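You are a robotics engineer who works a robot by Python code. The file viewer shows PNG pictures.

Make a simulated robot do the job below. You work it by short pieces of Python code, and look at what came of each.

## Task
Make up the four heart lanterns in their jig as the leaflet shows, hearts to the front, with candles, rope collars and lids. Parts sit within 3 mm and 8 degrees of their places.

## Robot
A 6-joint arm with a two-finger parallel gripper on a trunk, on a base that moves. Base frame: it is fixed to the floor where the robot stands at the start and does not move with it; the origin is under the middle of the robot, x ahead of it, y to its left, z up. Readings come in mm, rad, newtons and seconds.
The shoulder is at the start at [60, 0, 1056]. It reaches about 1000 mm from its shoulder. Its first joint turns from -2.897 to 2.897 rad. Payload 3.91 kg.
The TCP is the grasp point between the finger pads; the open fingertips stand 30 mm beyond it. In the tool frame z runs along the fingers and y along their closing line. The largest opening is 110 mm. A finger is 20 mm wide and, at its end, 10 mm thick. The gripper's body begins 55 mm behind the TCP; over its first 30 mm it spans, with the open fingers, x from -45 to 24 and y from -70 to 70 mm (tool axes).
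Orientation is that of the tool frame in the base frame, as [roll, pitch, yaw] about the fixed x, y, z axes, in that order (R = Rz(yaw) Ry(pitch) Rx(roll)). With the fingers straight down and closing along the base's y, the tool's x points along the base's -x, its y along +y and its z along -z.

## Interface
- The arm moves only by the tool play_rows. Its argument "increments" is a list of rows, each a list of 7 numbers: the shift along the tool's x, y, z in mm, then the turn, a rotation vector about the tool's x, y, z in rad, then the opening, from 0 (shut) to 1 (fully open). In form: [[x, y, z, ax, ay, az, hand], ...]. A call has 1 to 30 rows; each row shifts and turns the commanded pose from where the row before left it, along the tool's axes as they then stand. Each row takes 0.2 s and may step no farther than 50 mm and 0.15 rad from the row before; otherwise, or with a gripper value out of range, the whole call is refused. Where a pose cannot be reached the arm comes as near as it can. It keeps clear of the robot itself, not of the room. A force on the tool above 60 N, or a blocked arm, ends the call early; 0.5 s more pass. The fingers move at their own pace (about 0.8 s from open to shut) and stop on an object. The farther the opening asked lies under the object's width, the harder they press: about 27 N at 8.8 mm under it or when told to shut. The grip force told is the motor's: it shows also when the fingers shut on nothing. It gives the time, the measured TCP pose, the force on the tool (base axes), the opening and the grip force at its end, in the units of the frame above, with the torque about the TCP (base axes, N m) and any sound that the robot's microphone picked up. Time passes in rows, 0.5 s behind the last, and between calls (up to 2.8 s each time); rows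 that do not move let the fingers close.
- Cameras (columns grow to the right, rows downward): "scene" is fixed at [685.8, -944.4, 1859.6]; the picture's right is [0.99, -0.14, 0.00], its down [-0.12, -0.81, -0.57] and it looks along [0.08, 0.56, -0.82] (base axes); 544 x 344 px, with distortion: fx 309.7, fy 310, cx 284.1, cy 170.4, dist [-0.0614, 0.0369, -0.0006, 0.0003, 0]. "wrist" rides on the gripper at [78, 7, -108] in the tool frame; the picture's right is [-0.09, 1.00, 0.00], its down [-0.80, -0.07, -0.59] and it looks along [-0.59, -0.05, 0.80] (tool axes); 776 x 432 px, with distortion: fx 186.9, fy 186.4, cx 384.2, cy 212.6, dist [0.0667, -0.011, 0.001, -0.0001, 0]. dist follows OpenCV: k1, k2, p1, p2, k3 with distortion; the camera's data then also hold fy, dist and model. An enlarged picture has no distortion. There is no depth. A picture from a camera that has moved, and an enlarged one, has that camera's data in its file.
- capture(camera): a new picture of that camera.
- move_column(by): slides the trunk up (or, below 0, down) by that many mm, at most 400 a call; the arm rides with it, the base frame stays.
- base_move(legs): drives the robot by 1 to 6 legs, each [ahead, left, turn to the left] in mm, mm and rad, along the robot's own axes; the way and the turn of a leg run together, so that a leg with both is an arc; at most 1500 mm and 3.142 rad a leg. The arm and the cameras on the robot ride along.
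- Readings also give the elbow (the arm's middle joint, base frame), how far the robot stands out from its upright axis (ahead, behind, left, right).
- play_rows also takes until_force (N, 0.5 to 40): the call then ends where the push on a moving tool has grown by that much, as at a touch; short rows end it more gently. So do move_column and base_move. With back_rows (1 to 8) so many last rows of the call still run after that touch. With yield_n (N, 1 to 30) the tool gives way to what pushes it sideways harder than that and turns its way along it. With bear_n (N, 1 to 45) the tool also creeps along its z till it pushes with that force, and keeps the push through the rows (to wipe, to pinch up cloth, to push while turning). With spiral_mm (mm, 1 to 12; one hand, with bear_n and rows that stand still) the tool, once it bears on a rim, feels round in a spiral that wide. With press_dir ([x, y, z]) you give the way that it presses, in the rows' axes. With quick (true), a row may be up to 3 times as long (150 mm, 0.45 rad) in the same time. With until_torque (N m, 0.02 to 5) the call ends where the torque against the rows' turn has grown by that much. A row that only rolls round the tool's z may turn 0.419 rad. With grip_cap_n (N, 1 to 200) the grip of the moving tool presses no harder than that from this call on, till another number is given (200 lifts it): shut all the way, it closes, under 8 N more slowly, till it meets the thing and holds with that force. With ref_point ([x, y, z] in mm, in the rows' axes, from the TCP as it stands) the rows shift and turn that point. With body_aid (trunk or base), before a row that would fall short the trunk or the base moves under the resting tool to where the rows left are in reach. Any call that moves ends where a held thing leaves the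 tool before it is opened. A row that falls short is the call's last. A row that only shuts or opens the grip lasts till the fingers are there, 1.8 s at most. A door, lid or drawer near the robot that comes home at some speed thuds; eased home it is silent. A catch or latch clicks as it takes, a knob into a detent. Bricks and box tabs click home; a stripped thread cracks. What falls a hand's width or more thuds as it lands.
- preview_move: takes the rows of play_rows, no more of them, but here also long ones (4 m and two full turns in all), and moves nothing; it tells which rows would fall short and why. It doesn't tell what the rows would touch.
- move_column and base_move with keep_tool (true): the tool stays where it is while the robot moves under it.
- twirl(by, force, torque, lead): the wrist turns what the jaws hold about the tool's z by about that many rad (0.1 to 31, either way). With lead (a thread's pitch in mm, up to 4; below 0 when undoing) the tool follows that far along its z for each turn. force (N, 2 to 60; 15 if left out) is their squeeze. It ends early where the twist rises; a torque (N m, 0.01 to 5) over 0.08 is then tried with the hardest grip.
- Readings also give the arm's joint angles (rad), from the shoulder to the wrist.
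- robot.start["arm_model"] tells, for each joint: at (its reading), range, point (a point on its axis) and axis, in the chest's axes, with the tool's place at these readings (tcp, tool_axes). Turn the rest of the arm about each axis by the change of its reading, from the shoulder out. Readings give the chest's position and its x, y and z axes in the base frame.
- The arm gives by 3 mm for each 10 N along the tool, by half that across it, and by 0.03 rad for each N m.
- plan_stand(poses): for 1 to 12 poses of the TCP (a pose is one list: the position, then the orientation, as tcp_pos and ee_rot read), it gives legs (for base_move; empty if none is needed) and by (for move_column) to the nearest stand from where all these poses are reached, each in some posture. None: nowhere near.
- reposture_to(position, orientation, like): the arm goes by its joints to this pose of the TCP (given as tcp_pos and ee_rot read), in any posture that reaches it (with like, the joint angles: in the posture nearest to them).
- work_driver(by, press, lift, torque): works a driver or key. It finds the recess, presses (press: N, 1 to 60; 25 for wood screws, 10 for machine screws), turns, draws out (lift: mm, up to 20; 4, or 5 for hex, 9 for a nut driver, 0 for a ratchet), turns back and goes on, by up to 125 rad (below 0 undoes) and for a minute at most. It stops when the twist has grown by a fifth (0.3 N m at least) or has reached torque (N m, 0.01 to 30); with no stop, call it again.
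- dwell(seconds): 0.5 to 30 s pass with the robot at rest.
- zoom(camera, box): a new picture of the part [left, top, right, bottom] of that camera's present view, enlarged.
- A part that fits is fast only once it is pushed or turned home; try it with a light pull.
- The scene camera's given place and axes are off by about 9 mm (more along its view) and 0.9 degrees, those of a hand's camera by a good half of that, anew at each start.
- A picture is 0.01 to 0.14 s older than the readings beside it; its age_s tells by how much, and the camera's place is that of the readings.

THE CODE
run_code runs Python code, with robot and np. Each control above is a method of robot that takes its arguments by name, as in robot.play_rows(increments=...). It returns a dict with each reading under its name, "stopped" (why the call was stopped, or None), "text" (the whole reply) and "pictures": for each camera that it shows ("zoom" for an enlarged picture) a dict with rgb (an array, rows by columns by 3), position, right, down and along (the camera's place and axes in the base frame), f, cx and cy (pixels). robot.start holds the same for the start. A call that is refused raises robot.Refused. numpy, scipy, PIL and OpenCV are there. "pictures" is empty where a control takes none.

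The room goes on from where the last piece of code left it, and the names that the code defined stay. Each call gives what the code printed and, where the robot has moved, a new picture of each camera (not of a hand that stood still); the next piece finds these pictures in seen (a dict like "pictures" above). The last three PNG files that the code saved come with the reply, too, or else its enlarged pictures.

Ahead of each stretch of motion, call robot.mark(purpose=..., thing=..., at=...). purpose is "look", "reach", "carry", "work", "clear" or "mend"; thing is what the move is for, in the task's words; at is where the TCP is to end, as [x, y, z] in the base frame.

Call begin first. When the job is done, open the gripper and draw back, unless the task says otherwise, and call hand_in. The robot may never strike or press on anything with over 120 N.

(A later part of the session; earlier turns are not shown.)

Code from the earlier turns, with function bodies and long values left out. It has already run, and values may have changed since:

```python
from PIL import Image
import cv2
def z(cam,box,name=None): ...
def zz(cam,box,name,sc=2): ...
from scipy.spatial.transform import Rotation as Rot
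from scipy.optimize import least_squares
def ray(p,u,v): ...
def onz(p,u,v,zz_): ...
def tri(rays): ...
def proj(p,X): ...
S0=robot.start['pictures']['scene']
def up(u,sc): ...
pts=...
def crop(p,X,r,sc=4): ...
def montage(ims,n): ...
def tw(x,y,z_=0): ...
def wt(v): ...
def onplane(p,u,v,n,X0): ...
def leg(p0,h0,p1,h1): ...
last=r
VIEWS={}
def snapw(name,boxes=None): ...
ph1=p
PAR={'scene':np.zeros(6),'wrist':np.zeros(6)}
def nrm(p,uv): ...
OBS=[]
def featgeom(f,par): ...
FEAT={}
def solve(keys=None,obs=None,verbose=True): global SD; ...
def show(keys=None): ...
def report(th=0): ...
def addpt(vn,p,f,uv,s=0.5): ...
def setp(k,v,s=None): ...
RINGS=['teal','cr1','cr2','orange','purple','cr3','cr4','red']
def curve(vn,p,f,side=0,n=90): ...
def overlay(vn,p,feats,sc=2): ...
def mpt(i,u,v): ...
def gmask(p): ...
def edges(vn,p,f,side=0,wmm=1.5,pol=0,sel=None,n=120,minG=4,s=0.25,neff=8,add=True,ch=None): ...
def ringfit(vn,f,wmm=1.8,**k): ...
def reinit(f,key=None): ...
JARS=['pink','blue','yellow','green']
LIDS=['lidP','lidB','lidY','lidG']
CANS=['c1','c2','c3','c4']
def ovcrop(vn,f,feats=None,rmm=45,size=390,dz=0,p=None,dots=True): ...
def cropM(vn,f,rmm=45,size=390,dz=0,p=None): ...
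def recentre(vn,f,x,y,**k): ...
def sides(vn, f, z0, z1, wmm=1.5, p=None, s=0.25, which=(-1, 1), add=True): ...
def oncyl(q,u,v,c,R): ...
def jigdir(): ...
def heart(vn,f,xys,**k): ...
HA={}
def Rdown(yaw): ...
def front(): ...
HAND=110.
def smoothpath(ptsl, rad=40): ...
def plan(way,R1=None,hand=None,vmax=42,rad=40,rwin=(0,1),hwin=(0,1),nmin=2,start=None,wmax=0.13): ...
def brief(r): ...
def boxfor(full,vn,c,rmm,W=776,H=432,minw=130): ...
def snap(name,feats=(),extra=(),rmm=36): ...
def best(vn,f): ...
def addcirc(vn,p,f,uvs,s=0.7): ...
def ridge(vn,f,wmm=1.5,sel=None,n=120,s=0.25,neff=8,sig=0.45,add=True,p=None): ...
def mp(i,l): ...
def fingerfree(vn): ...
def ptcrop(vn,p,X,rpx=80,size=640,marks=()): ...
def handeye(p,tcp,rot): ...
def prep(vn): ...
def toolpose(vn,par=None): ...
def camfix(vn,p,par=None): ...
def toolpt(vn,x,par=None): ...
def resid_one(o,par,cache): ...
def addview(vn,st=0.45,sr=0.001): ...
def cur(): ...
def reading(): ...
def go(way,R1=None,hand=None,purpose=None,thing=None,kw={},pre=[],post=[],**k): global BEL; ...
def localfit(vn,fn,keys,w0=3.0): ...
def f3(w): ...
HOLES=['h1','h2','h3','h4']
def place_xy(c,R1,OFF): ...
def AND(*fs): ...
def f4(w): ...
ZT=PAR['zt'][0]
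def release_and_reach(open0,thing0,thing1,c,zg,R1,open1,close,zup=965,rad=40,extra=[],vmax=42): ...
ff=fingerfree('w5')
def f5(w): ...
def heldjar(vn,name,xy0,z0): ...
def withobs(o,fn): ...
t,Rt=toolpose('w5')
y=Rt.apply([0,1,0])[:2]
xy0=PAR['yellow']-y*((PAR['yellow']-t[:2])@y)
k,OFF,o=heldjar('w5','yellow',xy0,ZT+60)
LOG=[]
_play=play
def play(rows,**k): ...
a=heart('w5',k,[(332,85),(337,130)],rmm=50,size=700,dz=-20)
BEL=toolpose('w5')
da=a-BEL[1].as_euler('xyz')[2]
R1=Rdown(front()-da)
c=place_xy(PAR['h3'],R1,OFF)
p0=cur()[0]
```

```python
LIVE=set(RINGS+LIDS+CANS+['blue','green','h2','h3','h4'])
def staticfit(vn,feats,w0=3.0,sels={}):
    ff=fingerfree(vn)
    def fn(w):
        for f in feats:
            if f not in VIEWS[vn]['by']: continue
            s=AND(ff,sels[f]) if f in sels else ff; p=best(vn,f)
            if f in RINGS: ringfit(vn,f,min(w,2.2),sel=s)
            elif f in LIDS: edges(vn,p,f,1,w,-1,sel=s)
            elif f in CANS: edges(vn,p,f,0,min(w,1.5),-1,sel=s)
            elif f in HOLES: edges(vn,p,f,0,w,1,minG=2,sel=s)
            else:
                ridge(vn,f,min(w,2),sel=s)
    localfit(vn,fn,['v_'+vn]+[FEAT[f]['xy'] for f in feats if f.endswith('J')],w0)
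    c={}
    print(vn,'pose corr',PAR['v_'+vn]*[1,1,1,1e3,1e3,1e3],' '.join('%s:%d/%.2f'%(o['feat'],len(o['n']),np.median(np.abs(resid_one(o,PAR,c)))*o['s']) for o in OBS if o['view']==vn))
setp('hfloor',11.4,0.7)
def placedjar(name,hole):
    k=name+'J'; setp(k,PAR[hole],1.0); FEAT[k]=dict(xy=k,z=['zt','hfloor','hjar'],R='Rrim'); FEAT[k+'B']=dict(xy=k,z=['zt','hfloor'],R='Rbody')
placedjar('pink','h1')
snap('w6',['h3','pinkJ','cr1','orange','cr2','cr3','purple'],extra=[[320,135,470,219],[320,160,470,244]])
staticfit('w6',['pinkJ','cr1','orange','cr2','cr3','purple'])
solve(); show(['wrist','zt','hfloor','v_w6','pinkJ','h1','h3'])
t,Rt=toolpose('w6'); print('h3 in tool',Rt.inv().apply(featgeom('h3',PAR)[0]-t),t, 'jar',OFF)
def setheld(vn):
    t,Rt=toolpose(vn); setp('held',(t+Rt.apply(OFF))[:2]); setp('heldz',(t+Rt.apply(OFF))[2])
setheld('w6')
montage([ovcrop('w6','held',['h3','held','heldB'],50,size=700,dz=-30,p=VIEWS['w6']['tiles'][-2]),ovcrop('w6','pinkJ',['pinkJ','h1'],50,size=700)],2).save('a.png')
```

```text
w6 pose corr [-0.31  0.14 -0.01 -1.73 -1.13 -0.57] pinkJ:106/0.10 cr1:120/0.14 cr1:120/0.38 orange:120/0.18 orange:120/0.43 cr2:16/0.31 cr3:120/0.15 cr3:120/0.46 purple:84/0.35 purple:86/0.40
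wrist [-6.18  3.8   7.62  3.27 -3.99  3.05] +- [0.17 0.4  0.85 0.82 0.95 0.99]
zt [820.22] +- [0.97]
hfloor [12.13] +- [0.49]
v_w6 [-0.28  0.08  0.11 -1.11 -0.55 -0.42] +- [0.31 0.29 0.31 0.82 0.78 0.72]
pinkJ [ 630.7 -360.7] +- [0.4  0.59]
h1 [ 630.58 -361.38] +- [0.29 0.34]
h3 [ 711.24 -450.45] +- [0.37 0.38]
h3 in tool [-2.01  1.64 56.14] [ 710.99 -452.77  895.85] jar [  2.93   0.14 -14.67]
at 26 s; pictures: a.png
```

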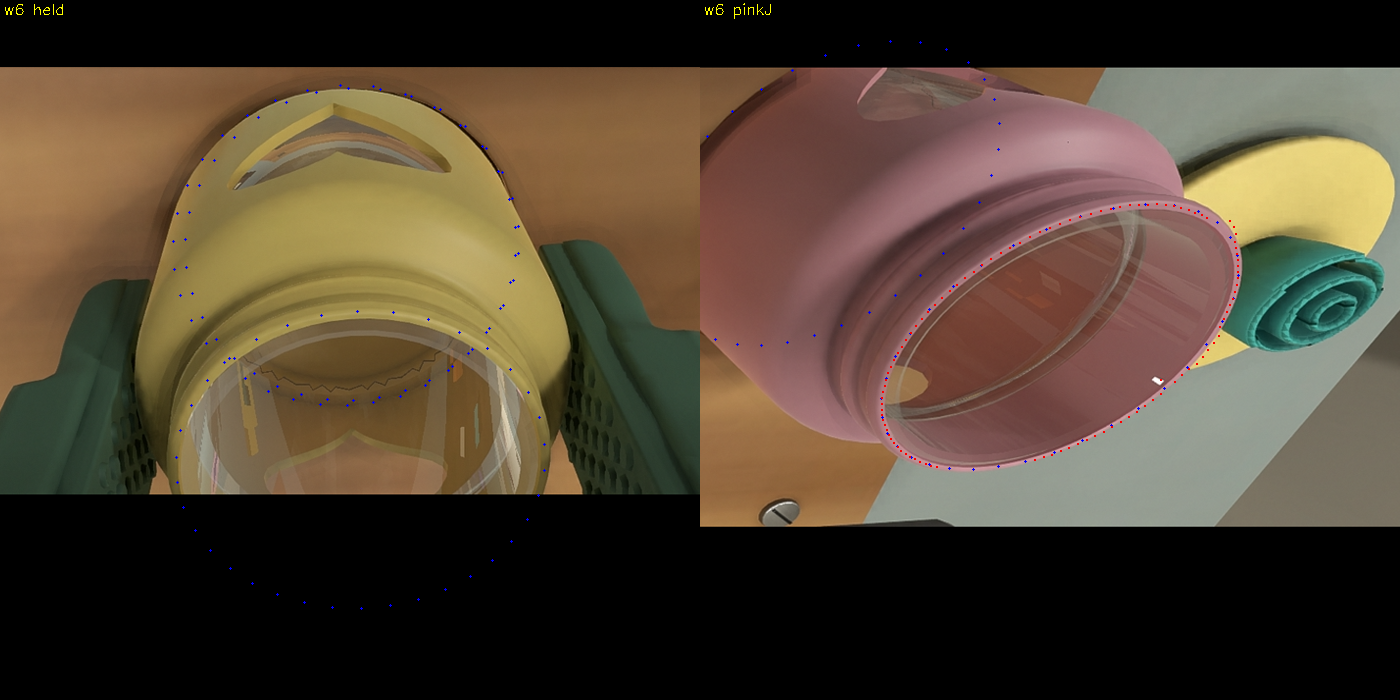

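```python
BEL=toolpose('w6'); ZT=PAR['zt'][0]; ZF=ZT+11.7
c=place_xy(PAR['h3'],R1,OFF); zc=ZF+60+OFF[2]; print(cur()[0],c,zc)
go([np.r_[c,zc+11.5]],R1,None,'carry','yellow jar',vmax=4)
snap('w7',['pinkJ','cr1','orange','cr3'],extra=[[320,135,470,219]])
staticfit('w7',['pinkJ','cr1','orange','cr3'])
t,Rt=toolpose('w7'); print('h3 in tool',Rt.inv().apply(featgeom('h3',PAR)[0]-t),t, 'jar',OFF)
```

```text
[ 710.99 -452.77  895.85] [ 713.47 -448.55] 877.2506310838983
t 27.2 tcp [713.8, -447.0, 889.7] rot [-3.138, 0.008, -2.388] F [-0.4, -0.2, -0.9] T [0.02, 0.0, -0.05] open 57.1 grip 15.5 stopped None
   rows 4 err [0.33 1.55 0.95] mrad [ 2.84 -8.3   2.25]
w7 pose corr [ 0.53 -0.29 -0.1  -0.94 -0.44 -0.26] pinkJ:101/0.10 cr1:120/0.14 cr1:120/0.32 orange:120/0.16 orange:120/0.34 cr3:120/0.16 cr3:120/0.47
h3 in tool [ 4.9   0.48 49.66] [ 714.74 -447.55  889.4 ] jar [  2.93   0.14 -14.67]
at 27 s; pictures: scene, wrist, 127_zoom.png, 128_zoom.png, 129_zoom.png
```

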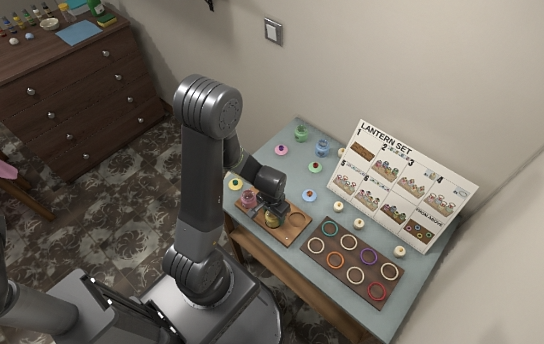

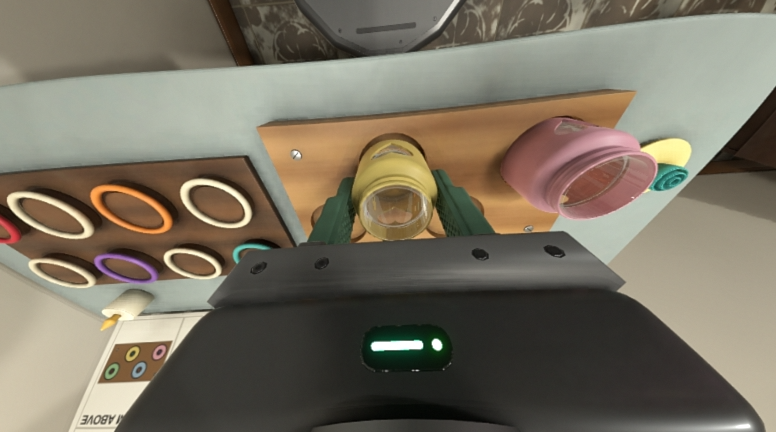

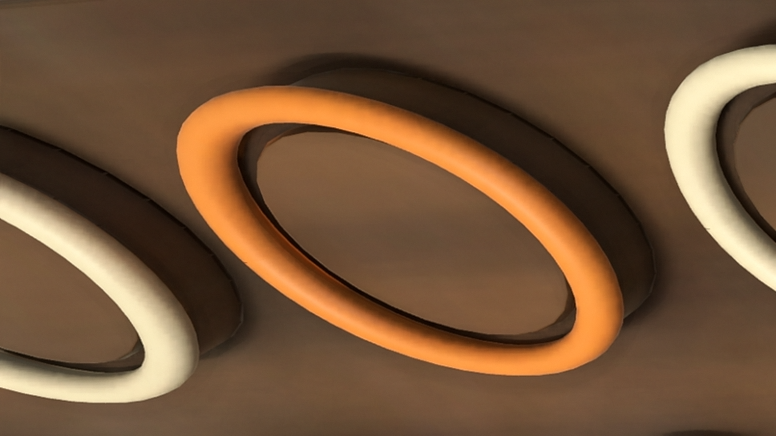

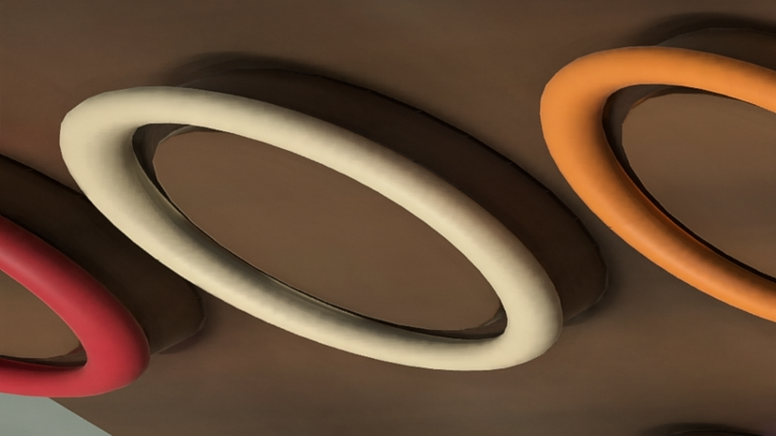

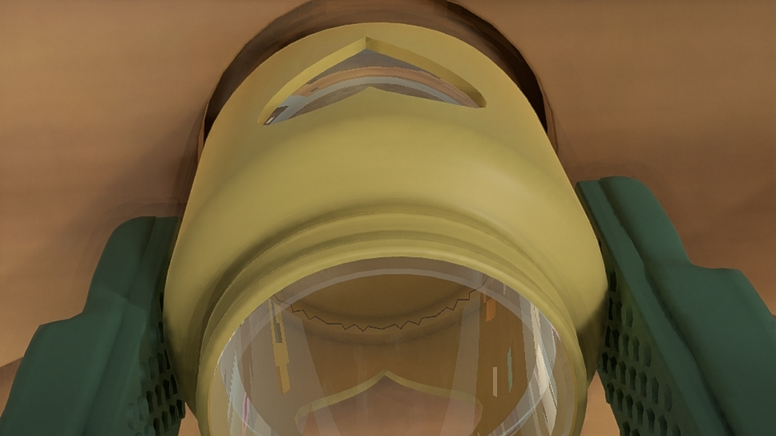

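```python
AM=robot.start['arm_model']; AT=np.array(AM['at']); AP=np.array(AM['point']); AX=np.array(AM['axis']); JI=[0,1,3,4,5,6]
CH_t=np.array([440.4,-685.8,1056.0]); CH_R=Rot.from_matrix(np.array([[0.7433,0.6689,-0.0006],[-0.6689,0.7433,-0.0006],[0.0001,0.0009,1.0]]).T)
def FK(q6,pts=False):
    R=Rot.identity(); t=np.zeros(3); P_=[]
    for qi,j in zip(q6,JI):
        P_.append(CH_t+CH_R.apply(R.apply(AP[j])+t))
        Rj=Rot.from_rotvec(AX[j]/np.linalg.norm(AX[j])*(qi-AT[j])); t=t+R.apply(AP[j]-Rj.apply(AP[j])); R=R*Rj
    out=(CH_t+CH_R.apply(R.apply(AM['tcp'])+t),CH_R*R*Rot.from_matrix(np.array(AM['tool_axes']).T))
    return (out,P_) if pts else out
def IK(t,R,q0):
    f=lambda q:(lambda T:np.r_[T[0]-t,(T[1]*R.inv()).as_rotvec()*300])(FK(q))
    return least_squares(f,np.array(q0,float),xtol=1e-10).x
def chain(T,rows):
    t,R=T[0].copy(),T[1]; out=[]
    for r_ in rows: t=t+R.apply(r_[:3]); R=R*Rot.from_rotvec(r_[3:6]); out.append((t,R))
    return out
def q6(q): return np.array(q)[JI]
np.set_printoptions(precision=1)
for L,(va,vb) in zip(LOG,[('w5','w6'),('w6','w7')]):
    qb=IK(*toolpose(vb),q6(L['q'])); qa=IK(*toolpose(va),qb); ch=chain(toolpose(va),L['rows']); qs=[qa]
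    for T_ in ch: qs.append(IK(*T_,qs[-1]))
    print(vb,'reading-IK',(q6(L['q'])-qb)*1e3); print('cmd total',(qs[-1]-qa)*1e3,'\nlast rows',np.diff(qs,axis=0)[-4:]*1e3,'\nerr',(qb-qs[-1])*1e3)
print(LOG[0]['q'],LOG[1]['q'])
```

```text
w6 reading-IK [-0.8  0.4 -1.8 -0.1  0.9 -0.2]
cmd total [  55.5 -330.7  637.3   -7.1 -303.2  -57. ] 
last rows [[ 10.2 -44.1  90.3  -1.1 -45.7 -10.3]
 [ 11.5 -24.8  84.1  -0.8 -59.  -11.4]
 [  4.2  40.2  34.2  -0.1 -74.4  -4.1]
 [  0.2  20.1   4.2  -0.  -24.3  -0.2]] 
err [ 1.6 -0.2 11.8 -2.4 -6.9  6.5]
w7 reading-IK [-0.6  0.  -2.3  1.5  2.8 -2.7]
cmd total [ -1.   27.   -8.3   2.4 -23.4  -7. ] 
last rows [[-0.2  3.5 -1.1  0.2 -2.8 -0.5]
 [-0.4 10.1 -3.   1.  -9.1 -3. ]
 [-0.4 10.  -3.   1.  -8.9 -3. ]
 [-0.2  3.4 -1.1  0.2 -2.6 -0.5]] 
err [ -2.2  -1.6   1.7 -13.   -6.5  11.6]
[-0.199, 0.553, 0.0, 2.15, -0.003, 0.442, 0.188] [-0.202, 0.578, 0.0, 2.143, -0.012, 0.414, 0.19]
at 27 s; pictures: none, as the robot has not moved
```

```python
np.set_printoptions(precision=2)
BEL=toolpose('w7'); t,Rt=BEL
foot=t+Rt.apply(OFF+[0,0,60]); d=np.r_[PAR['h3'],ZF]-foot; print(d)
go([t+[d[0],d[1],-3],t+d-[0,0,0.8]],None,None,'carry','yellow jar',rad=2,vmax=4,kw=dict(until_force=5),post=[HAND]*2)
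```

```text
[ -1.64  -1.09 -12.13]
t 28.9 tcp [711.3, -448.5, 878.9] rot [-3.138, 0.008, -2.388] F [1.4, 0.0, -0.6] T [0.03, -0.02, -0.02] open 57.1 grip 16.5 stopped stopped in row 6: the force on the tool changed by as much as was asked; the commanded pose now lies on the row's line, as far along as the tool got
   rows 8 err [-1.81  0.14  2.43] mrad [ 0.84 -0.32 -0.21]
at 29 s; pictures: scene, wrist
```

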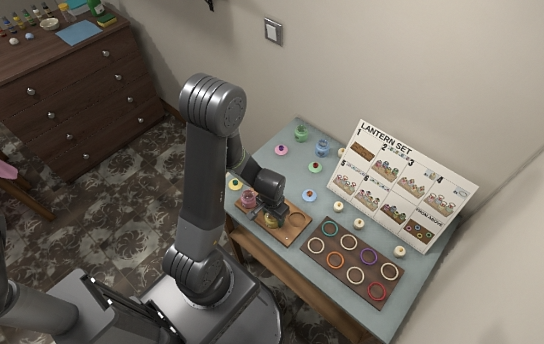

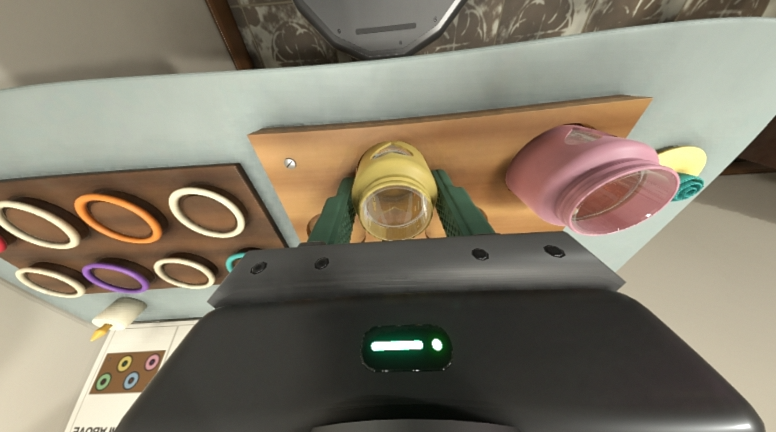

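```python
snap('w8',['pinkJ','cr1','orange','cr3'],extra=[[320,135,470,219]])
staticfit('w8',['pinkJ','cr1','orange','cr3'])
t,Rt=toolpose('w8'); foot=t+Rt.apply(OFF+[0,0,60]); print(t,'pocket floor - foot',np.r_[PAR['h3'],ZF]-foot); print(last['text'])
setheld('w8'); ovcrop('w8','held',['h3','held','heldB'],50,size=700,dz=-30,p=VIEWS['w8']['tiles'][-1]).save('a.png')
```

```text
w8 pose corr [ 0.65  0.22 -0.5  -1.1  -0.78  0.23] pinkJ:77/0.08 cr1:120/0.13 cr1:120/0.32 orange:120/0.18 orange:120/0.37 cr3:97/0.19 cr3:118/0.51
[ 712.23 -448.56  877.6 ] pocket floor - foot [ 0.88 -0.1  -0.32]
t: 28.9
tcp_pos: [711.3, -448.5, 878.9]
ee_rot: [-3.138, 0.008, -2.388]
contact_force: [1.4, 0.0, -0.6]
ft_torque: [0.03, -0.02, -0.02]
opening: 57.1
gripper_force: 16.5
joint angles: [-0.206, 0.614, 0.0, 2.154, -0.012, 0.365, 0.195]
elbow: [603.2, -480.4, 1439.4]
joints allow a turn about the tool's z of: [2.793, -3.142]
trunk travel left (down, up): [-471.0, 69.0]
robot x, y, heading: [439.4, -686.5, 0.73]
stands out: [407.0, 280.0, 280.0, 280.0]
chest position: [440.5, -686.2, 1055.3]
chest axes: [[0.7433, 0.669, -0.0008], [-0.669, 0.7433, -0.0002], [0.0004, 0.0007, 1.0]]
stopped in row 6: the force on the tool changed by as much as was asked; the commanded pose now lies on the row's line, as far along as the tool got
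at 29 s; pictures: a.png
```

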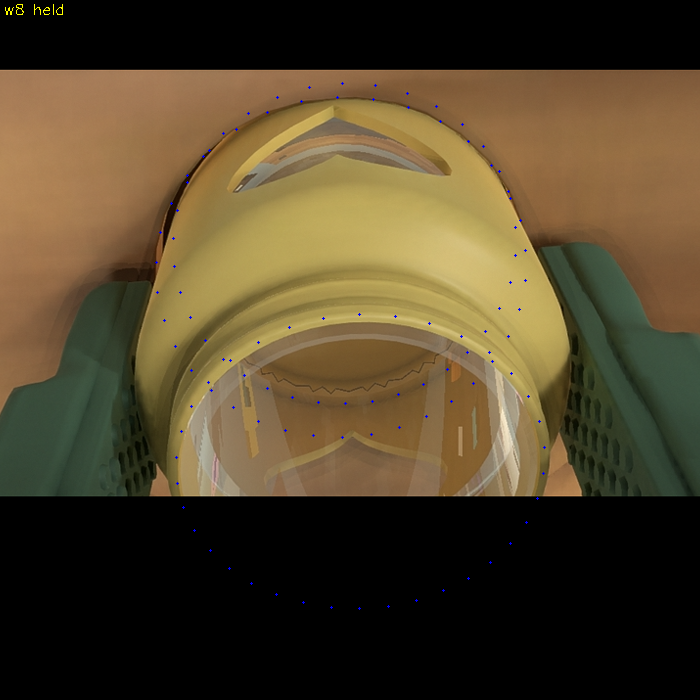

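```python
ZT=PAR['zt'][0]; Sq=camfix('S0',S0)
ang=jigdir(); ex=np.array([np.cos(ang),np.sin(ang),0]); ey=np.cross([0,0,1],ex)
def S0pt(u,v,zz_): return onz(Sq,up(u,3),up(v,3),zz_)
O0=S0pt(624,582,ZT); O0[2]=0
for k in ['tFL','tBL','tFR','tBR','lfBL','lfBR']: print(k,wt(S0pt(*pts[k][:2],ZT)))
for k in JARS+LIDS+CANS+RINGS+HOLES: print(k,wt(np.r_[PAR[k],0])[:2],end='; ')
print('\nshoulder',wt(FK(q6(last['joint angles']),True)[1][1]))
# leaflet corners: scene + wrist w1
w1q=camfix('w1',VIEWS['w1']['full']); 
print('TR',*(lambda a:(wt(a[0]),a[1]))(tri([ray(Sq,up(1436,3),up(561,3)),ray(w1q,107,391)])))
xl=wt(S0pt(978,561,ZT))[0]; print('TL',wt(onplane(Sq,up(1082,3),up(358,3),ex,tw(xl,0))))
ps=z('scene',[225,160,315,217]); 
VIEWS['S1']=dict(cam='scene',full=S0,tiles=[ps])
def drawbox(im,q,T,lo,hi,sc,col=(255,0,0)):
    C=np.array([[x,y,zz_] for x in(lo[0],hi[0]) for y in(lo[1],hi[1]) for zz_ in(lo[2],hi[2])],float); uv=(proj(q,T[0]+T[1].apply(C))+.5)*sc-.5
    for i in range(8):
        for j in range(i):
            if bin(i^j).count('1')==1: cv2.line(im,tuple(np.round(uv[i]).astype(int)),tuple(np.round(uv[j]).astype(int)),col,1)
ims=[]
for p,T_ in ((ph1,toolpose('w1')),(ps,toolpose('w8'))):
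    im=cv2.resize(p['rgb'],None,fx=2,fy=2,interpolation=cv2.INTER_CUBIC); im=(255*(im/255)**0.7).astype(np.uint8); q=camfix('S0',p)
    drawbox(im,q,T_,(-45,-70,-85),(24,70,-55),2); drawbox(im,q,T_,(-50,-50,-135),(50,50,-135),2,(0,255,0)); drawbox(im,q,T_,(68,-13,-118),(88,27,-98),2,(0,0,255)); ims.append(Image.fromarray(im))
montage(ims,1).save('a.png')
```

```text
tFL [  0.     0.   820.22]
tBL [ -2.33 545.43 820.22]
tFR [792.65   1.12 820.22]
tBR [799.18 545.37 820.22]
lfBL [327.75 324.04 820.22]
lfBR [749.68 321.21 820.22]
pink [ 85.75 242.76]; blue [212.58 450.46]; yellow [208.33 281.66]; green [ 95.08 457.19]; lidP [ 76.12 347.09]; lidB [304.74 248.18]; lidY [53.84 99.49]; lidG [240.49 368.97]; c1 [286.62 493.34]; c2 [420.67 272.85]; c3 [516.41 263.06]; c4 [679.65 265.85]; teal [447.2  182.02]; cr1 [448.32  99.77]; cr2 [527.49 182.95]; orange [528.5  100.94]; purple [607.5  184.11]; cr3 [608.44 101.91]; cr4 [687.53 184.93]; red [688.57 102.93]; h1 [157.19  72.26]; h2 [217.21 132.34]; h3 [277.35  72.27]; h4 [337.37 132.34]; 
shoulder [ 270.87 -226.24 1056.06]
TR [ 750.93  467.4  1082.94] [np.float64(0.49240314753453024), np.float64(0.49240314753436276)]
TL [ 332.84  469.22 1086.01]
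at 29 s; pictures: a.png
```

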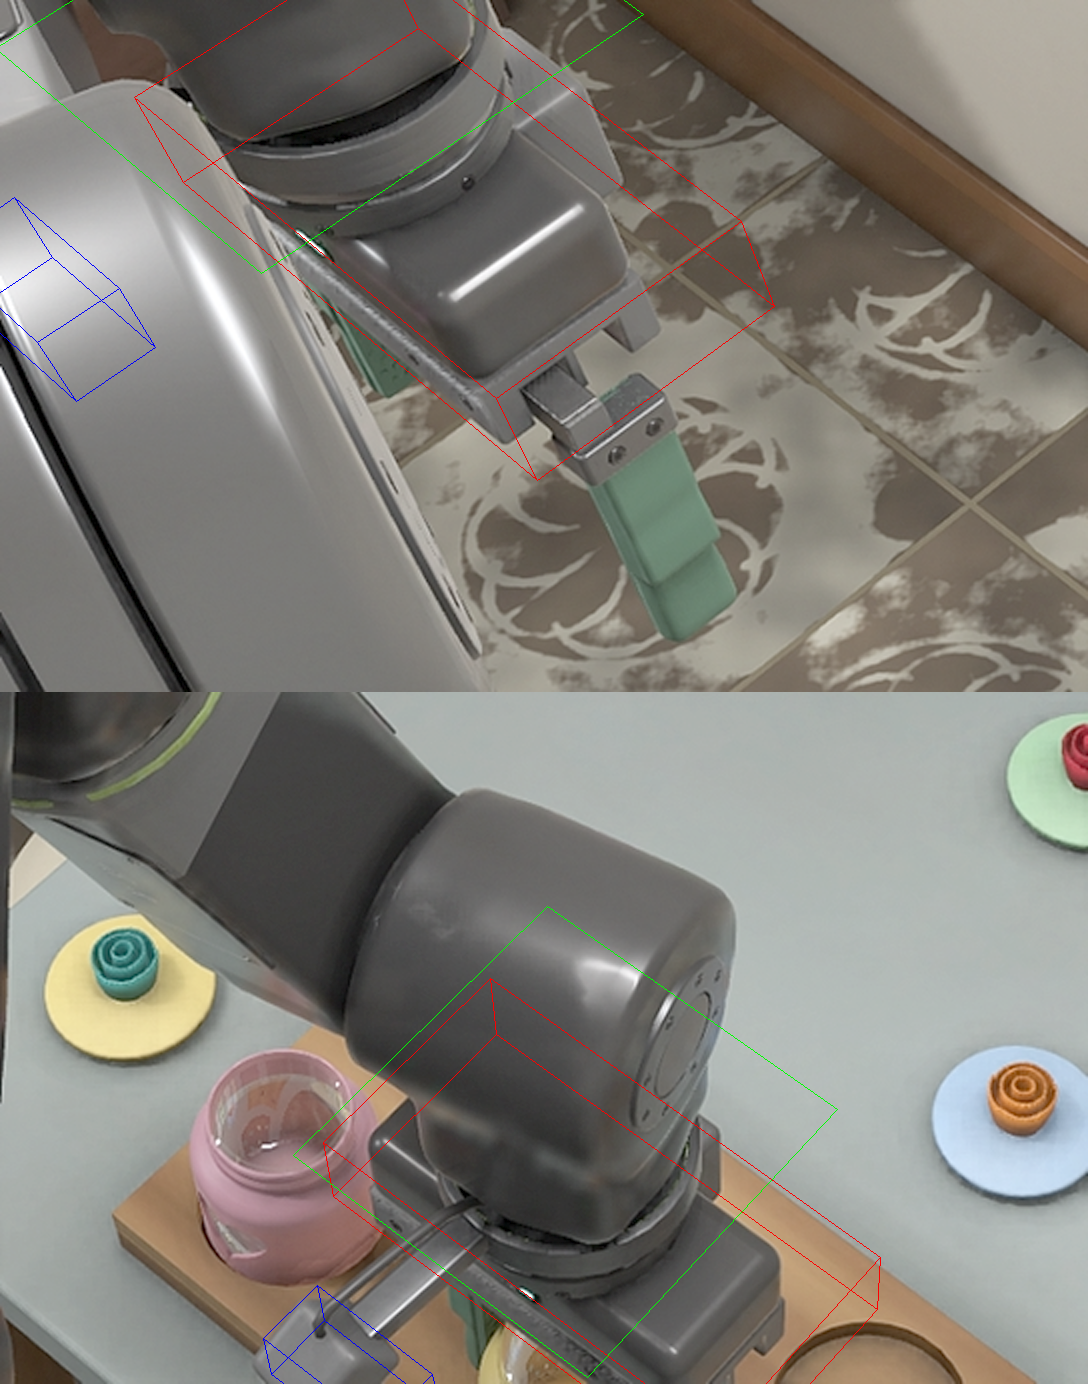

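```python
BEL=toolpose('w8')
placedjar('yellow','h3')
release_and_reach(76,'yellow jar','blue jar',PAR['blue'],ZT+105,Rdown(HA['blue']),78,None,zup=965)
```

```text
t 29.7 tcp [712.9, -448.0, 876.6] rot [-3.139, 0.004, -2.387] F [-0.3, -0.8, 0.2] T [0.0, 0.05, 0.02] open 76.0 grip 0.1 stopped None mean force: [-0.14, 0.28, 0.58]
t 33.5 tcp [947.7, -149.2, 924.7] rot [-3.141, -0.002, -1.948] F [0.8, 0.7, -0.6] T [-0.01, 0.01, -0.01] open 77.4 grip 0.0 stopped None
   rows 14 err [-0.41 -0.61 -0.52] mrad [-2.08  0.19  0.01]
at 34 s; pictures: scene, wrist
```

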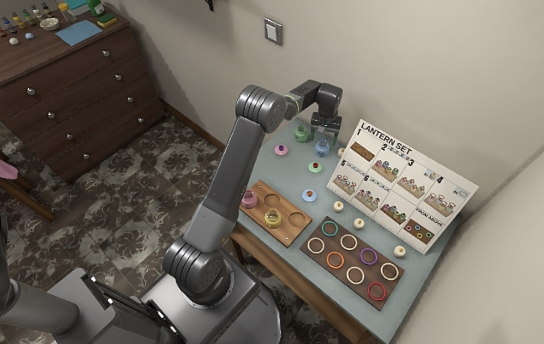

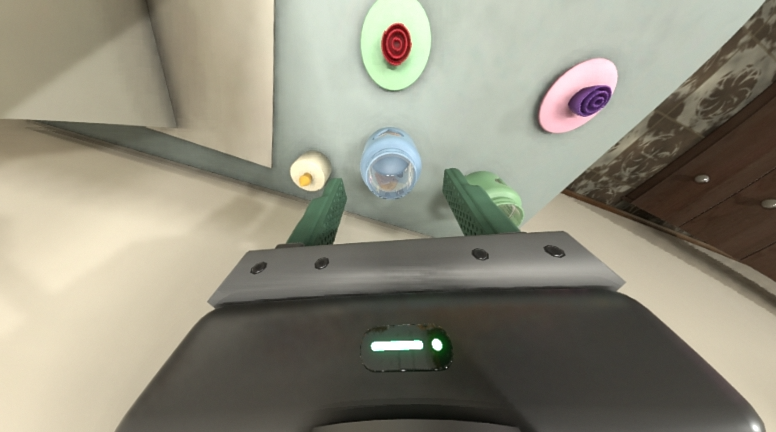

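```python
snap('w9',['blue','lidG','lidP','c1'],extra=[[0,0,360,200],[200,120,400,232]])
staticfit('w9',['blue','lidG','lidP','c1']); solve(); show(['wrist','zt','hcan','Rcan','blue','c1','green'])
t,Rt=toolpose('w9'); print('blue in tool',Rt.inv().apply(featgeom('blue',PAR)[0]-t),t)
ps9=z('scene',[285,80,375,137]); ps9b=z('scene',[285,112,375,169])
montage([ovcrop('w9','blue',['blue','blueB'],50,size=700,dz=-20),ovcrop('w9','c1',rmm=35,size=700)],2).save('a.png')
montage([Image.fromarray(p['rgb']) for p in VIEWS['w9']['tiles'][-2:]],1).save('b.png')
montage([Image.fromarray(p['rgb']).resize((1088,692),Image.BICUBIC) for p in (ps9,ps9b)],1).save('c.png')
```

```text
w9 pose corr [ 0.21  0.07 -0.38  0.43  0.32 -0.59] blue:98/0.12 lidG:101/0.05 lidP:118/0.22 c1:94/0.11
wrist [-6.12  3.82  7.8   3.55 -4.28  2.89] +- [0.15 0.4  0.83 0.77 0.8  0.83]
zt [820.2] +- [0.96]
hcan [29.33] +- [0.42]
Rcan [16.88] +- [0.05]
blue [ 948.   -148.56] +- [0.33 0.47]
c1 [1029.58 -174.69] +- [0.42 0.52]
green [874.15 -57.01] +- [0.33 0.5 ]
blue in tool [-0.24 -1.26 43.74] [ 946.79 -148.29  923.99]
at 34 s; pictures: a.png, b.png, c.png
```

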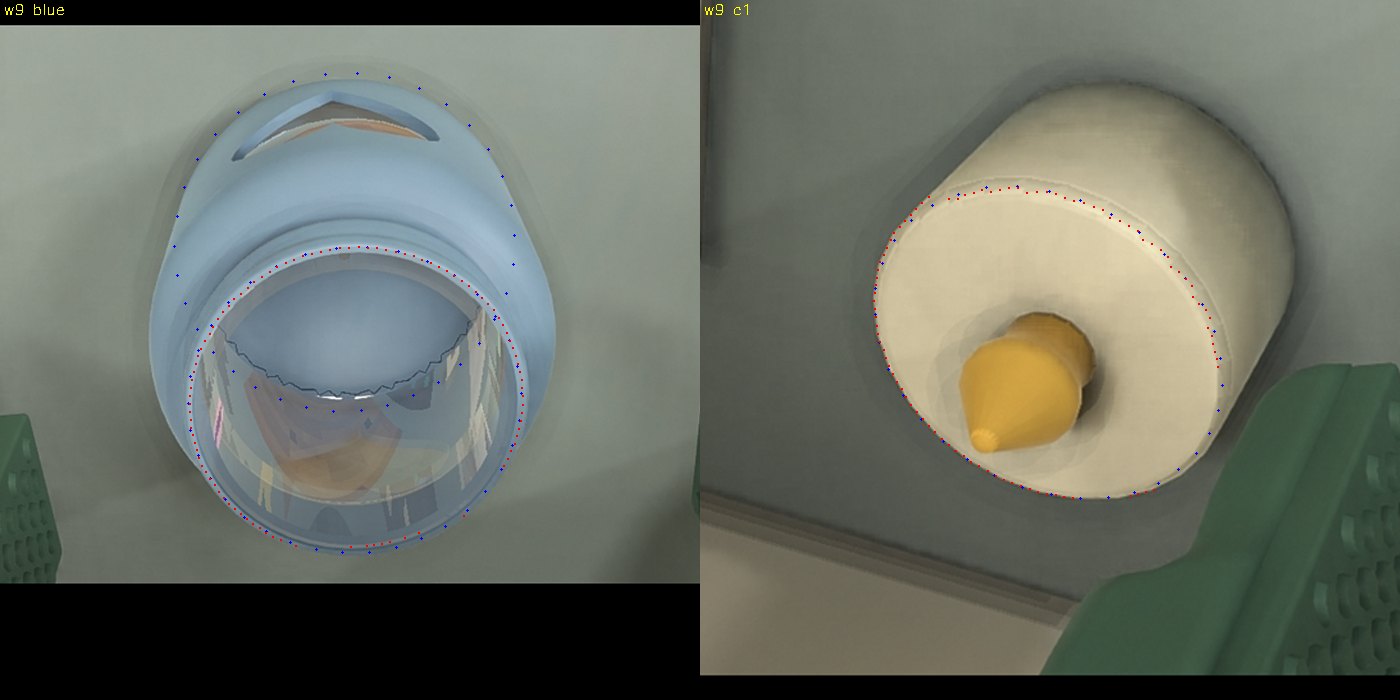

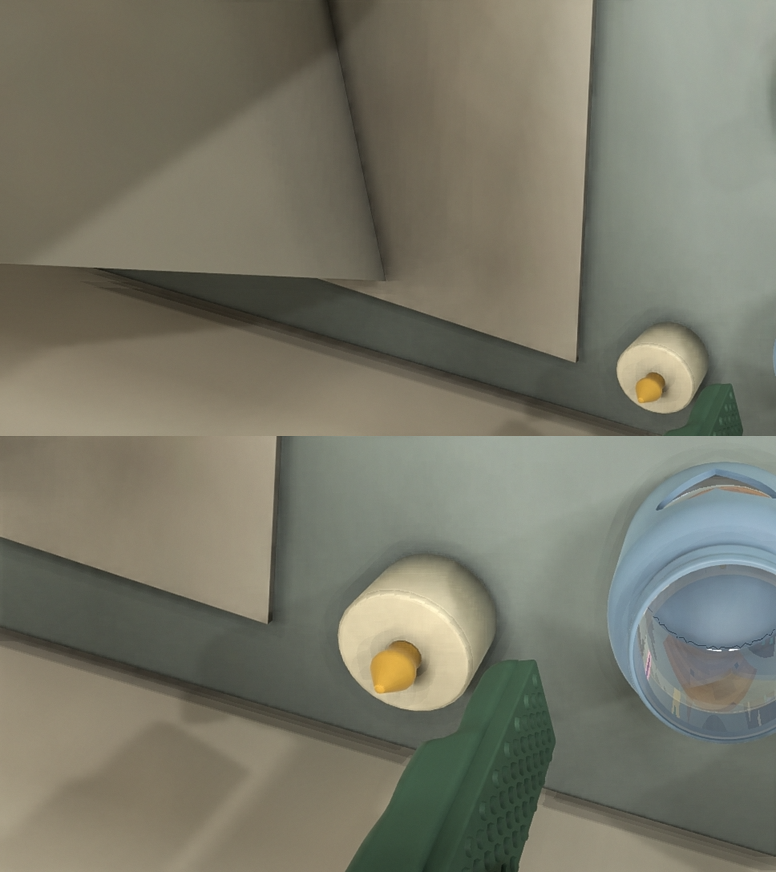

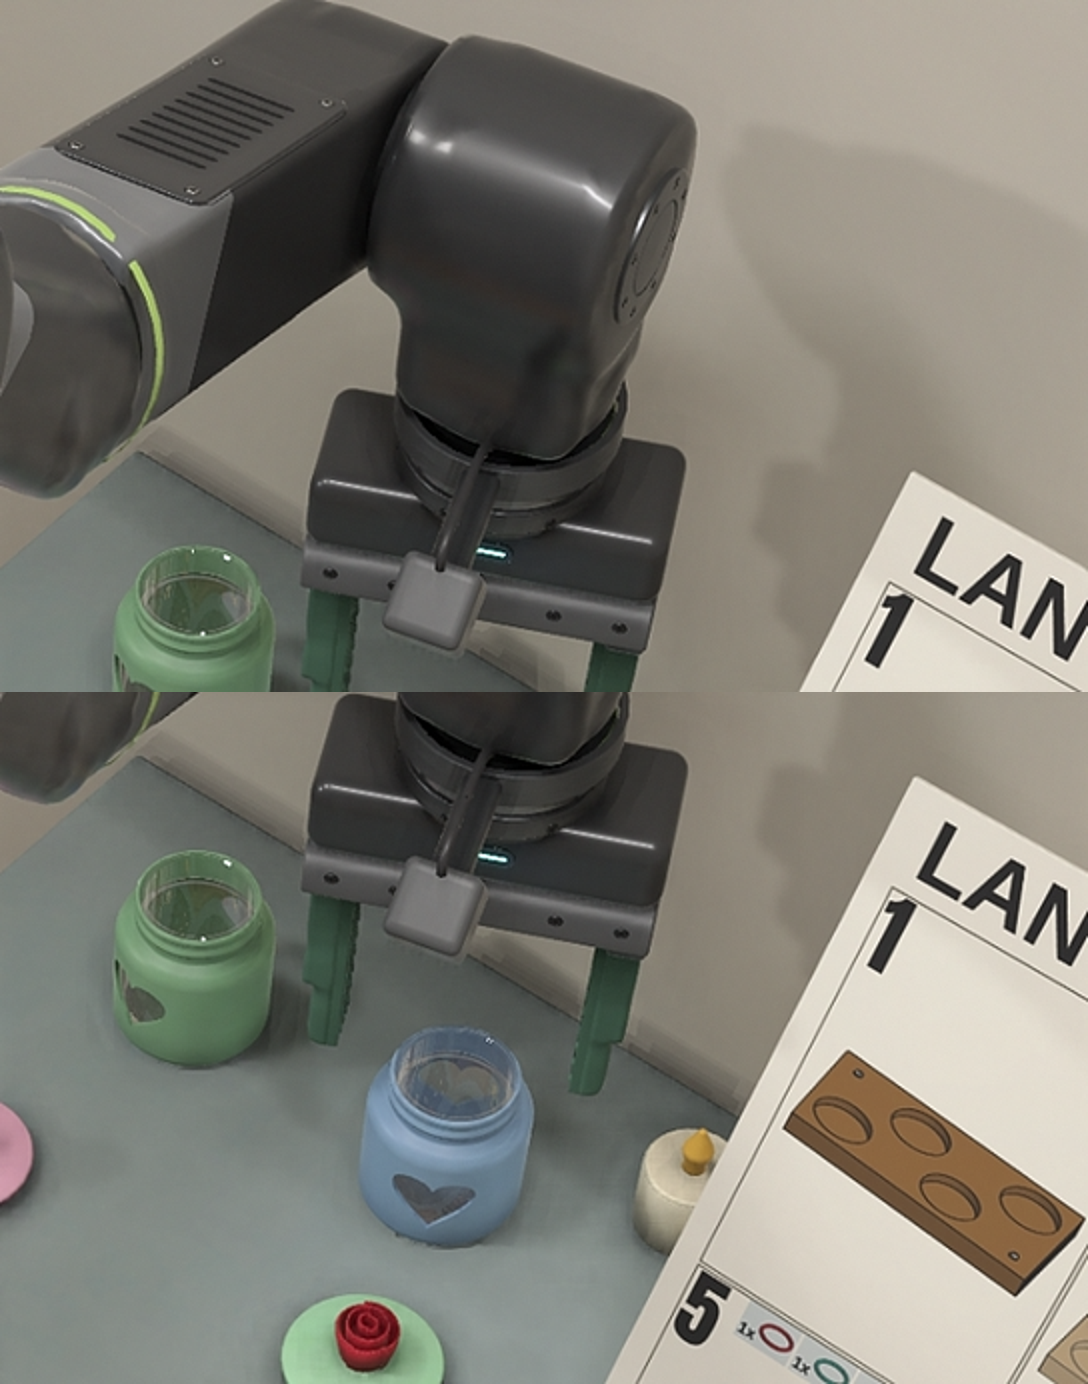

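```python
a=heart('w9','blue',[(332,91),(334,123)],rmm=50,size=700,dz=-20); print(np.degrees(a-HA['blue']))
BEL=toolpose('w9'); c=PAR['blue']
go([np.r_[c,905],np.r_[c,ZT+44.5]],None,74,'reach','blue jar',rad=15,vmax=24,post=[51])
snap('w10',['blue','lidG','lidP','c1'])
staticfit('w10',['lidG','lidP','c1'])
t,Rt=toolpose('w10'); y=Rt.apply([0,1,0])[:2]; xy0=PAR['blue']-y*((PAR['blue']-t[:2])@y)
k,OFF,o=heldjar('w10','blue',xy0,ZT+60)
withobs(o,lambda:ovcrop('w10',k,[k,k+'B'],50,size=700,dz=-20).save('a.png'))
```

```text
blue angle from jig front 25.9 h below rim 48.0
blue angle from jig front 25.9 h below rim 29.3
-0.33473802098579514
t 36.3 tcp [949.9, -150.0, 863.5] rot [3.137, -0.003, -1.947] F [-0.3, 0.2, 0.0] T [-0.04, -0.01, -0.01] open 57.0 grip 16.7 stopped None
   rows 5 err [ 1.9  -1.44 -1.22] mrad [-0.48  4.15  0.94]
w10 pose corr [-0.41 -0.26 -0.08  0.11  0.34 -0.64] lidG:77/0.06 lidP:110/0.25 c1:111/0.23
held at [ 949.53 -148.65  880.34] in tool [ -1.18   0.1  -15.96] tool [ 949.11 -149.81  864.38]
at 36 s; pictures: scene, wrist, a.png
```

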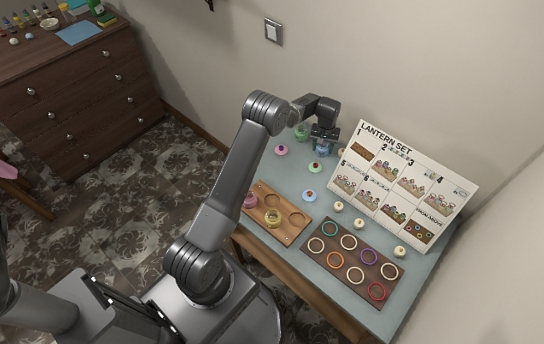

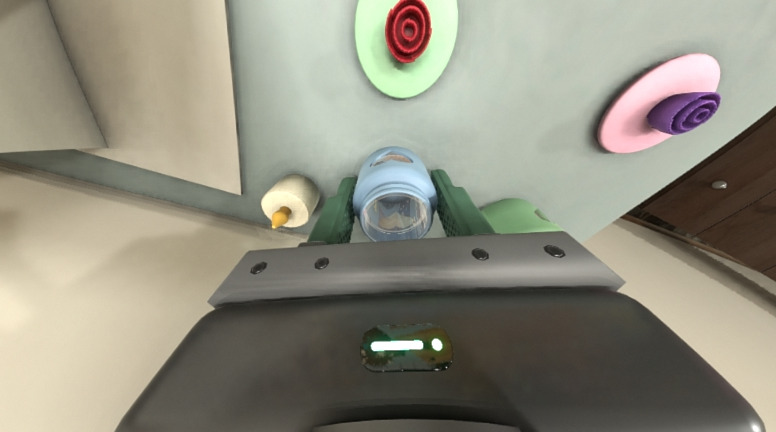

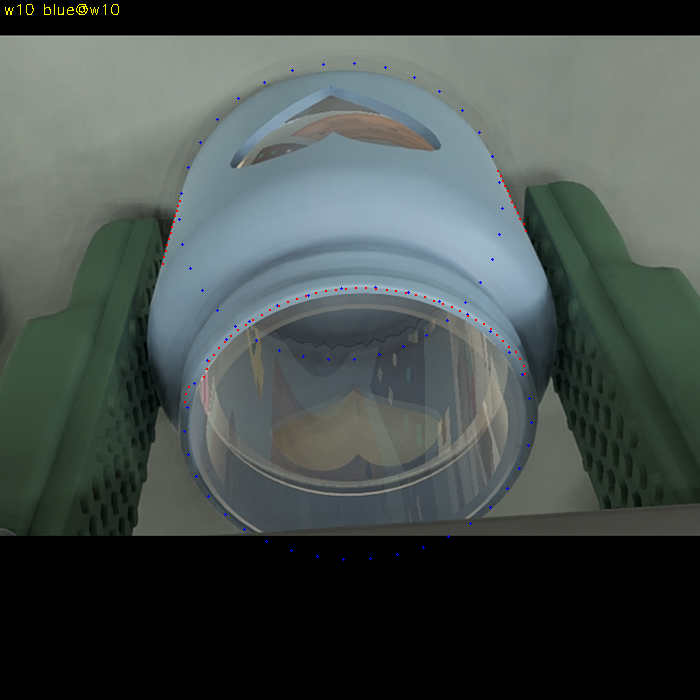

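```python
a=heart('w10',k,[(330,87),(334,132)],rmm=50,size=700,dz=-20); BEL=toolpose('w10'); da=a-BEL[1].as_euler('xyz')[2]; print(np.degrees(da))
R1=Rdown(front()-da); c=place_xy(PAR['h2'],R1,OFF); p0=cur()[0]; zc=ZF+60+OFF[2]
go([np.r_[p0[:2],930],np.r_[c,930],np.r_[c,zc+16]],R1,None,'carry','blue jar',rad=[45,35],rwin=(0.1,0.9),vmax=38)
snap('w11',['pinkJ','yellowJ','h4','lidY','cr1','teal'],extra=[[320,135,470,219]])
staticfit('w11',['pinkJ','yellowJ','h4','cr1','teal'])
t,Rt=toolpose('w11'); foot=t+Rt.apply(OFF+[0,0,60]); print(t,'pocket floor - foot',np.r_[PAR['h2'],ZF]-foot)
setheld('w11'); ovcrop('w11','held',['h2','held','heldB'],50,size=700,dz=-30,p=VIEWS['w11']['tiles'][-1]).save('a.png')
```

```text
blue@w10 angle from jig front 26.2 h below rim 48.0
blue@w10 angle from jig front 26.1 h below rim 29.2
-0.07508516664230068
t 39.3 tcp [716.1, -367.0, 895.2] rot [3.138, -0.003, -2.401] F [-0.1, 0.0, -0.9] T [-0.01, -0.02, -0.02] open 57.0 grip 16.4 stopped None
   rows 13 err [ 1.54 -0.62  3.24] mrad [0.64 4.64 3.44]
w11 pose corr [-0.06  0.31 -0.4  -0.15  0.35 -0.32] pinkJ:120/0.03 yellowJ:120/0.05 h4:119/0.09 cr1:120/0.12 cr1:120/0.26 teal:104/0.13 teal:120/0.29
[ 714.91 -367.04  894.73] pocket floor - foot [ -0.16   0.65 -18.77]
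at 39 s; pictures: scene, wrist, a.png
```

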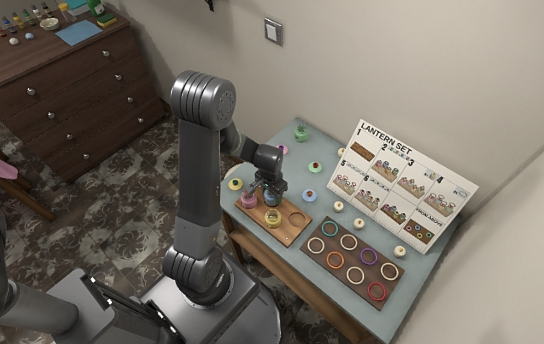

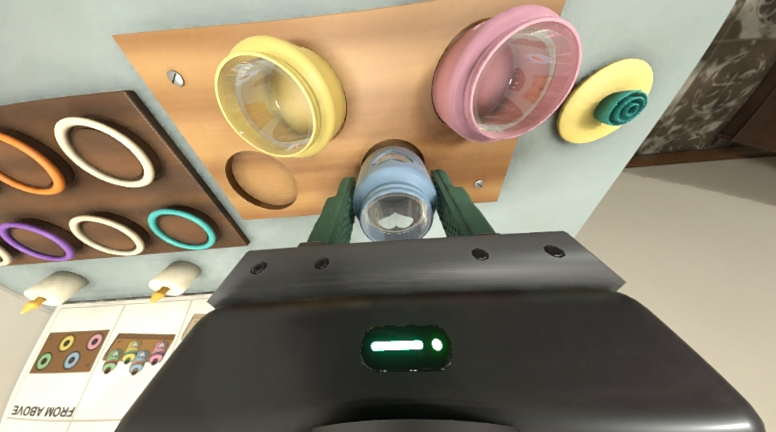

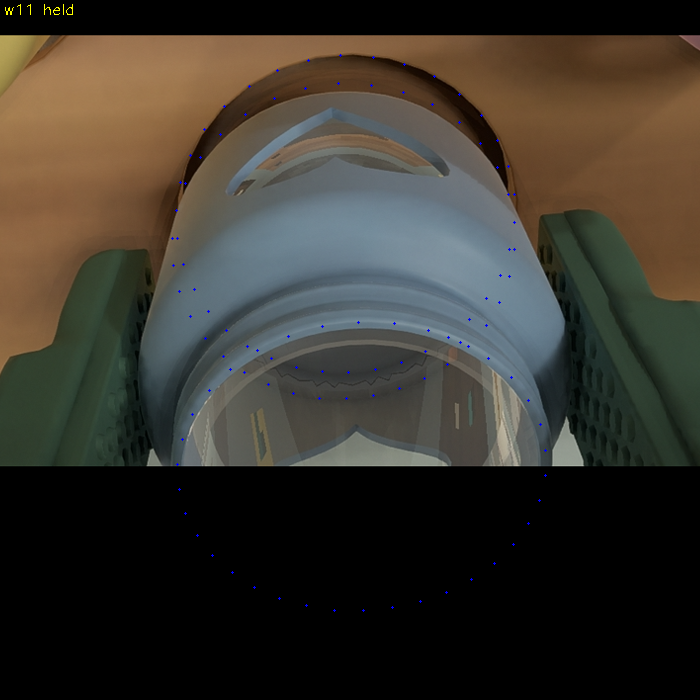

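```python
def lower_jar(vn,hole,thing):
    global BEL
    BEL=toolpose(vn); t,Rt=BEL
    foot=t+Rt.apply(OFF+[0,0,60]); d=np.r_[PAR[hole],ZF]-foot; print(d)
    go([t+[d[0],d[1],d[2]+11],t+d-[0,0,0.5]],None,None,'carry',thing,rad=2,vmax=5,kw=dict(until_force=7),post=[HAND]*2)
lower_jar('w11','h2','blue jar')
snap('w12',['pinkJ','yellowJ','h4'])
staticfit('w12',['pinkJ','yellowJ','h4'])
t,Rt=toolpose('w12'); foot=t+Rt.apply(OFF+[0,0,60]); print(t,'pocket floor - foot',np.r_[PAR['h2'],ZF]-foot)
Image.new('RGB',(8,8)).save('a.png')
```

```text
[ -0.16   0.65 -18.77]
t 41.3 tcp [715.6, -366.2, 876.4] rot [3.138, -0.004, -2.401] F [-1.2, -2.5, -0.5] T [-0.11, 0.08, -0.01] open 57.0 grip 16.1 stopped stopped in row 7: the force on the tool changed by as much as was asked; the commanded pose now lies on the row's line, as far along as the tool got
   rows 9 err [0.86 0.19 0.94] mrad [-0.13  1.36 -0.41]
w12 pose corr [-0.69 -0.7  -0.07 -0.16  0.34 -0.41] pinkJ:120/0.05 yellowJ:120/0.07 h4:111/0.06
[ 714.81 -365.83  876.92] pocket floor - foot [-0.04 -0.53 -0.96]
at 41 s; pictures: scene, wrist, a.png
```

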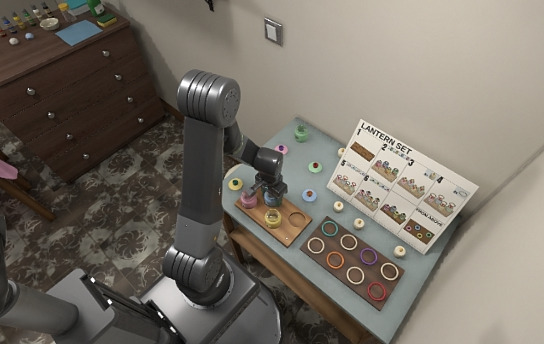

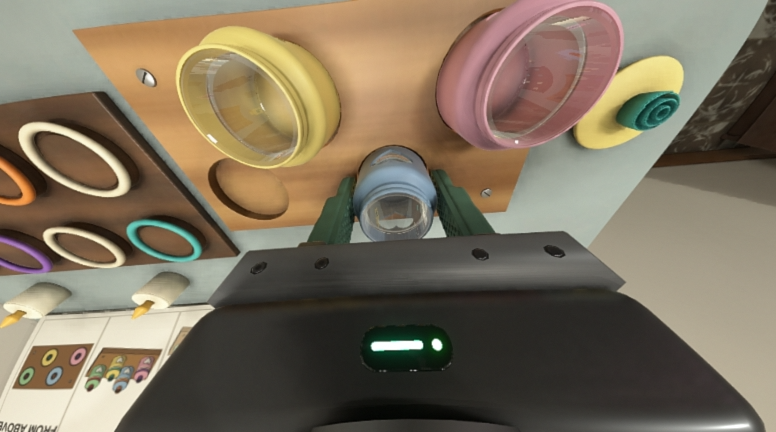

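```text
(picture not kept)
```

```python
BEL=toolpose('w12'); placedjar('blue','h2')
release_and_reach(74,'blue jar','green jar',PAR['green'],ZT+44.5,Rdown(HA['green']),78,51,zup=965,vmax=38)
snap('w13',['green','lidG','lidP','c1'])
staticfit('w13',['lidG','lidP'])
t,Rt=toolpose('w13'); y=Rt.apply([0,1,0])[:2]; xy0=PAR['green']-y*((PAR['green']-t[:2])@y)
k,OFF,o=heldjar('w13','green',xy0,ZT+60)
withobs(o,lambda:ovcrop('w13',k,[k,k+'B'],50,size=700,dz=-20).save('a.png'))
```

```text
t 42.2 tcp [715.2, -364.3, 876.4] rot [-3.142, 0.006, -2.401] F [0.5, 0.0, 0.6] T [0.01, -0.04, 0.0] open 73.8 grip 0.1 stopped None mean force: [-1.15, -0.89, 0.41]
t 46.5 tcp [874.6, -53.6, 865.0] rot [3.141, 0.005, -2.613] F [-0.9, 1.0, 0.4] T [0.03, -0.03, 0.0] open 57.2 grip 15.8 stopped None
   rows 17 err [0.45 3.41 0.28] mrad [ 3.03 -4.02  1.16]
not seen lidP
w13 pose corr [ 0.76 -0.35  0.25 -0.09 -0.09  0.58] lidG:108/0.27
held at [872.84 -55.53 880.49] in tool [  2.88   0.11 -15.21] tool [875.44 -54.12 865.3 ]
at 47 s; pictures: scene, wrist, a.png
```

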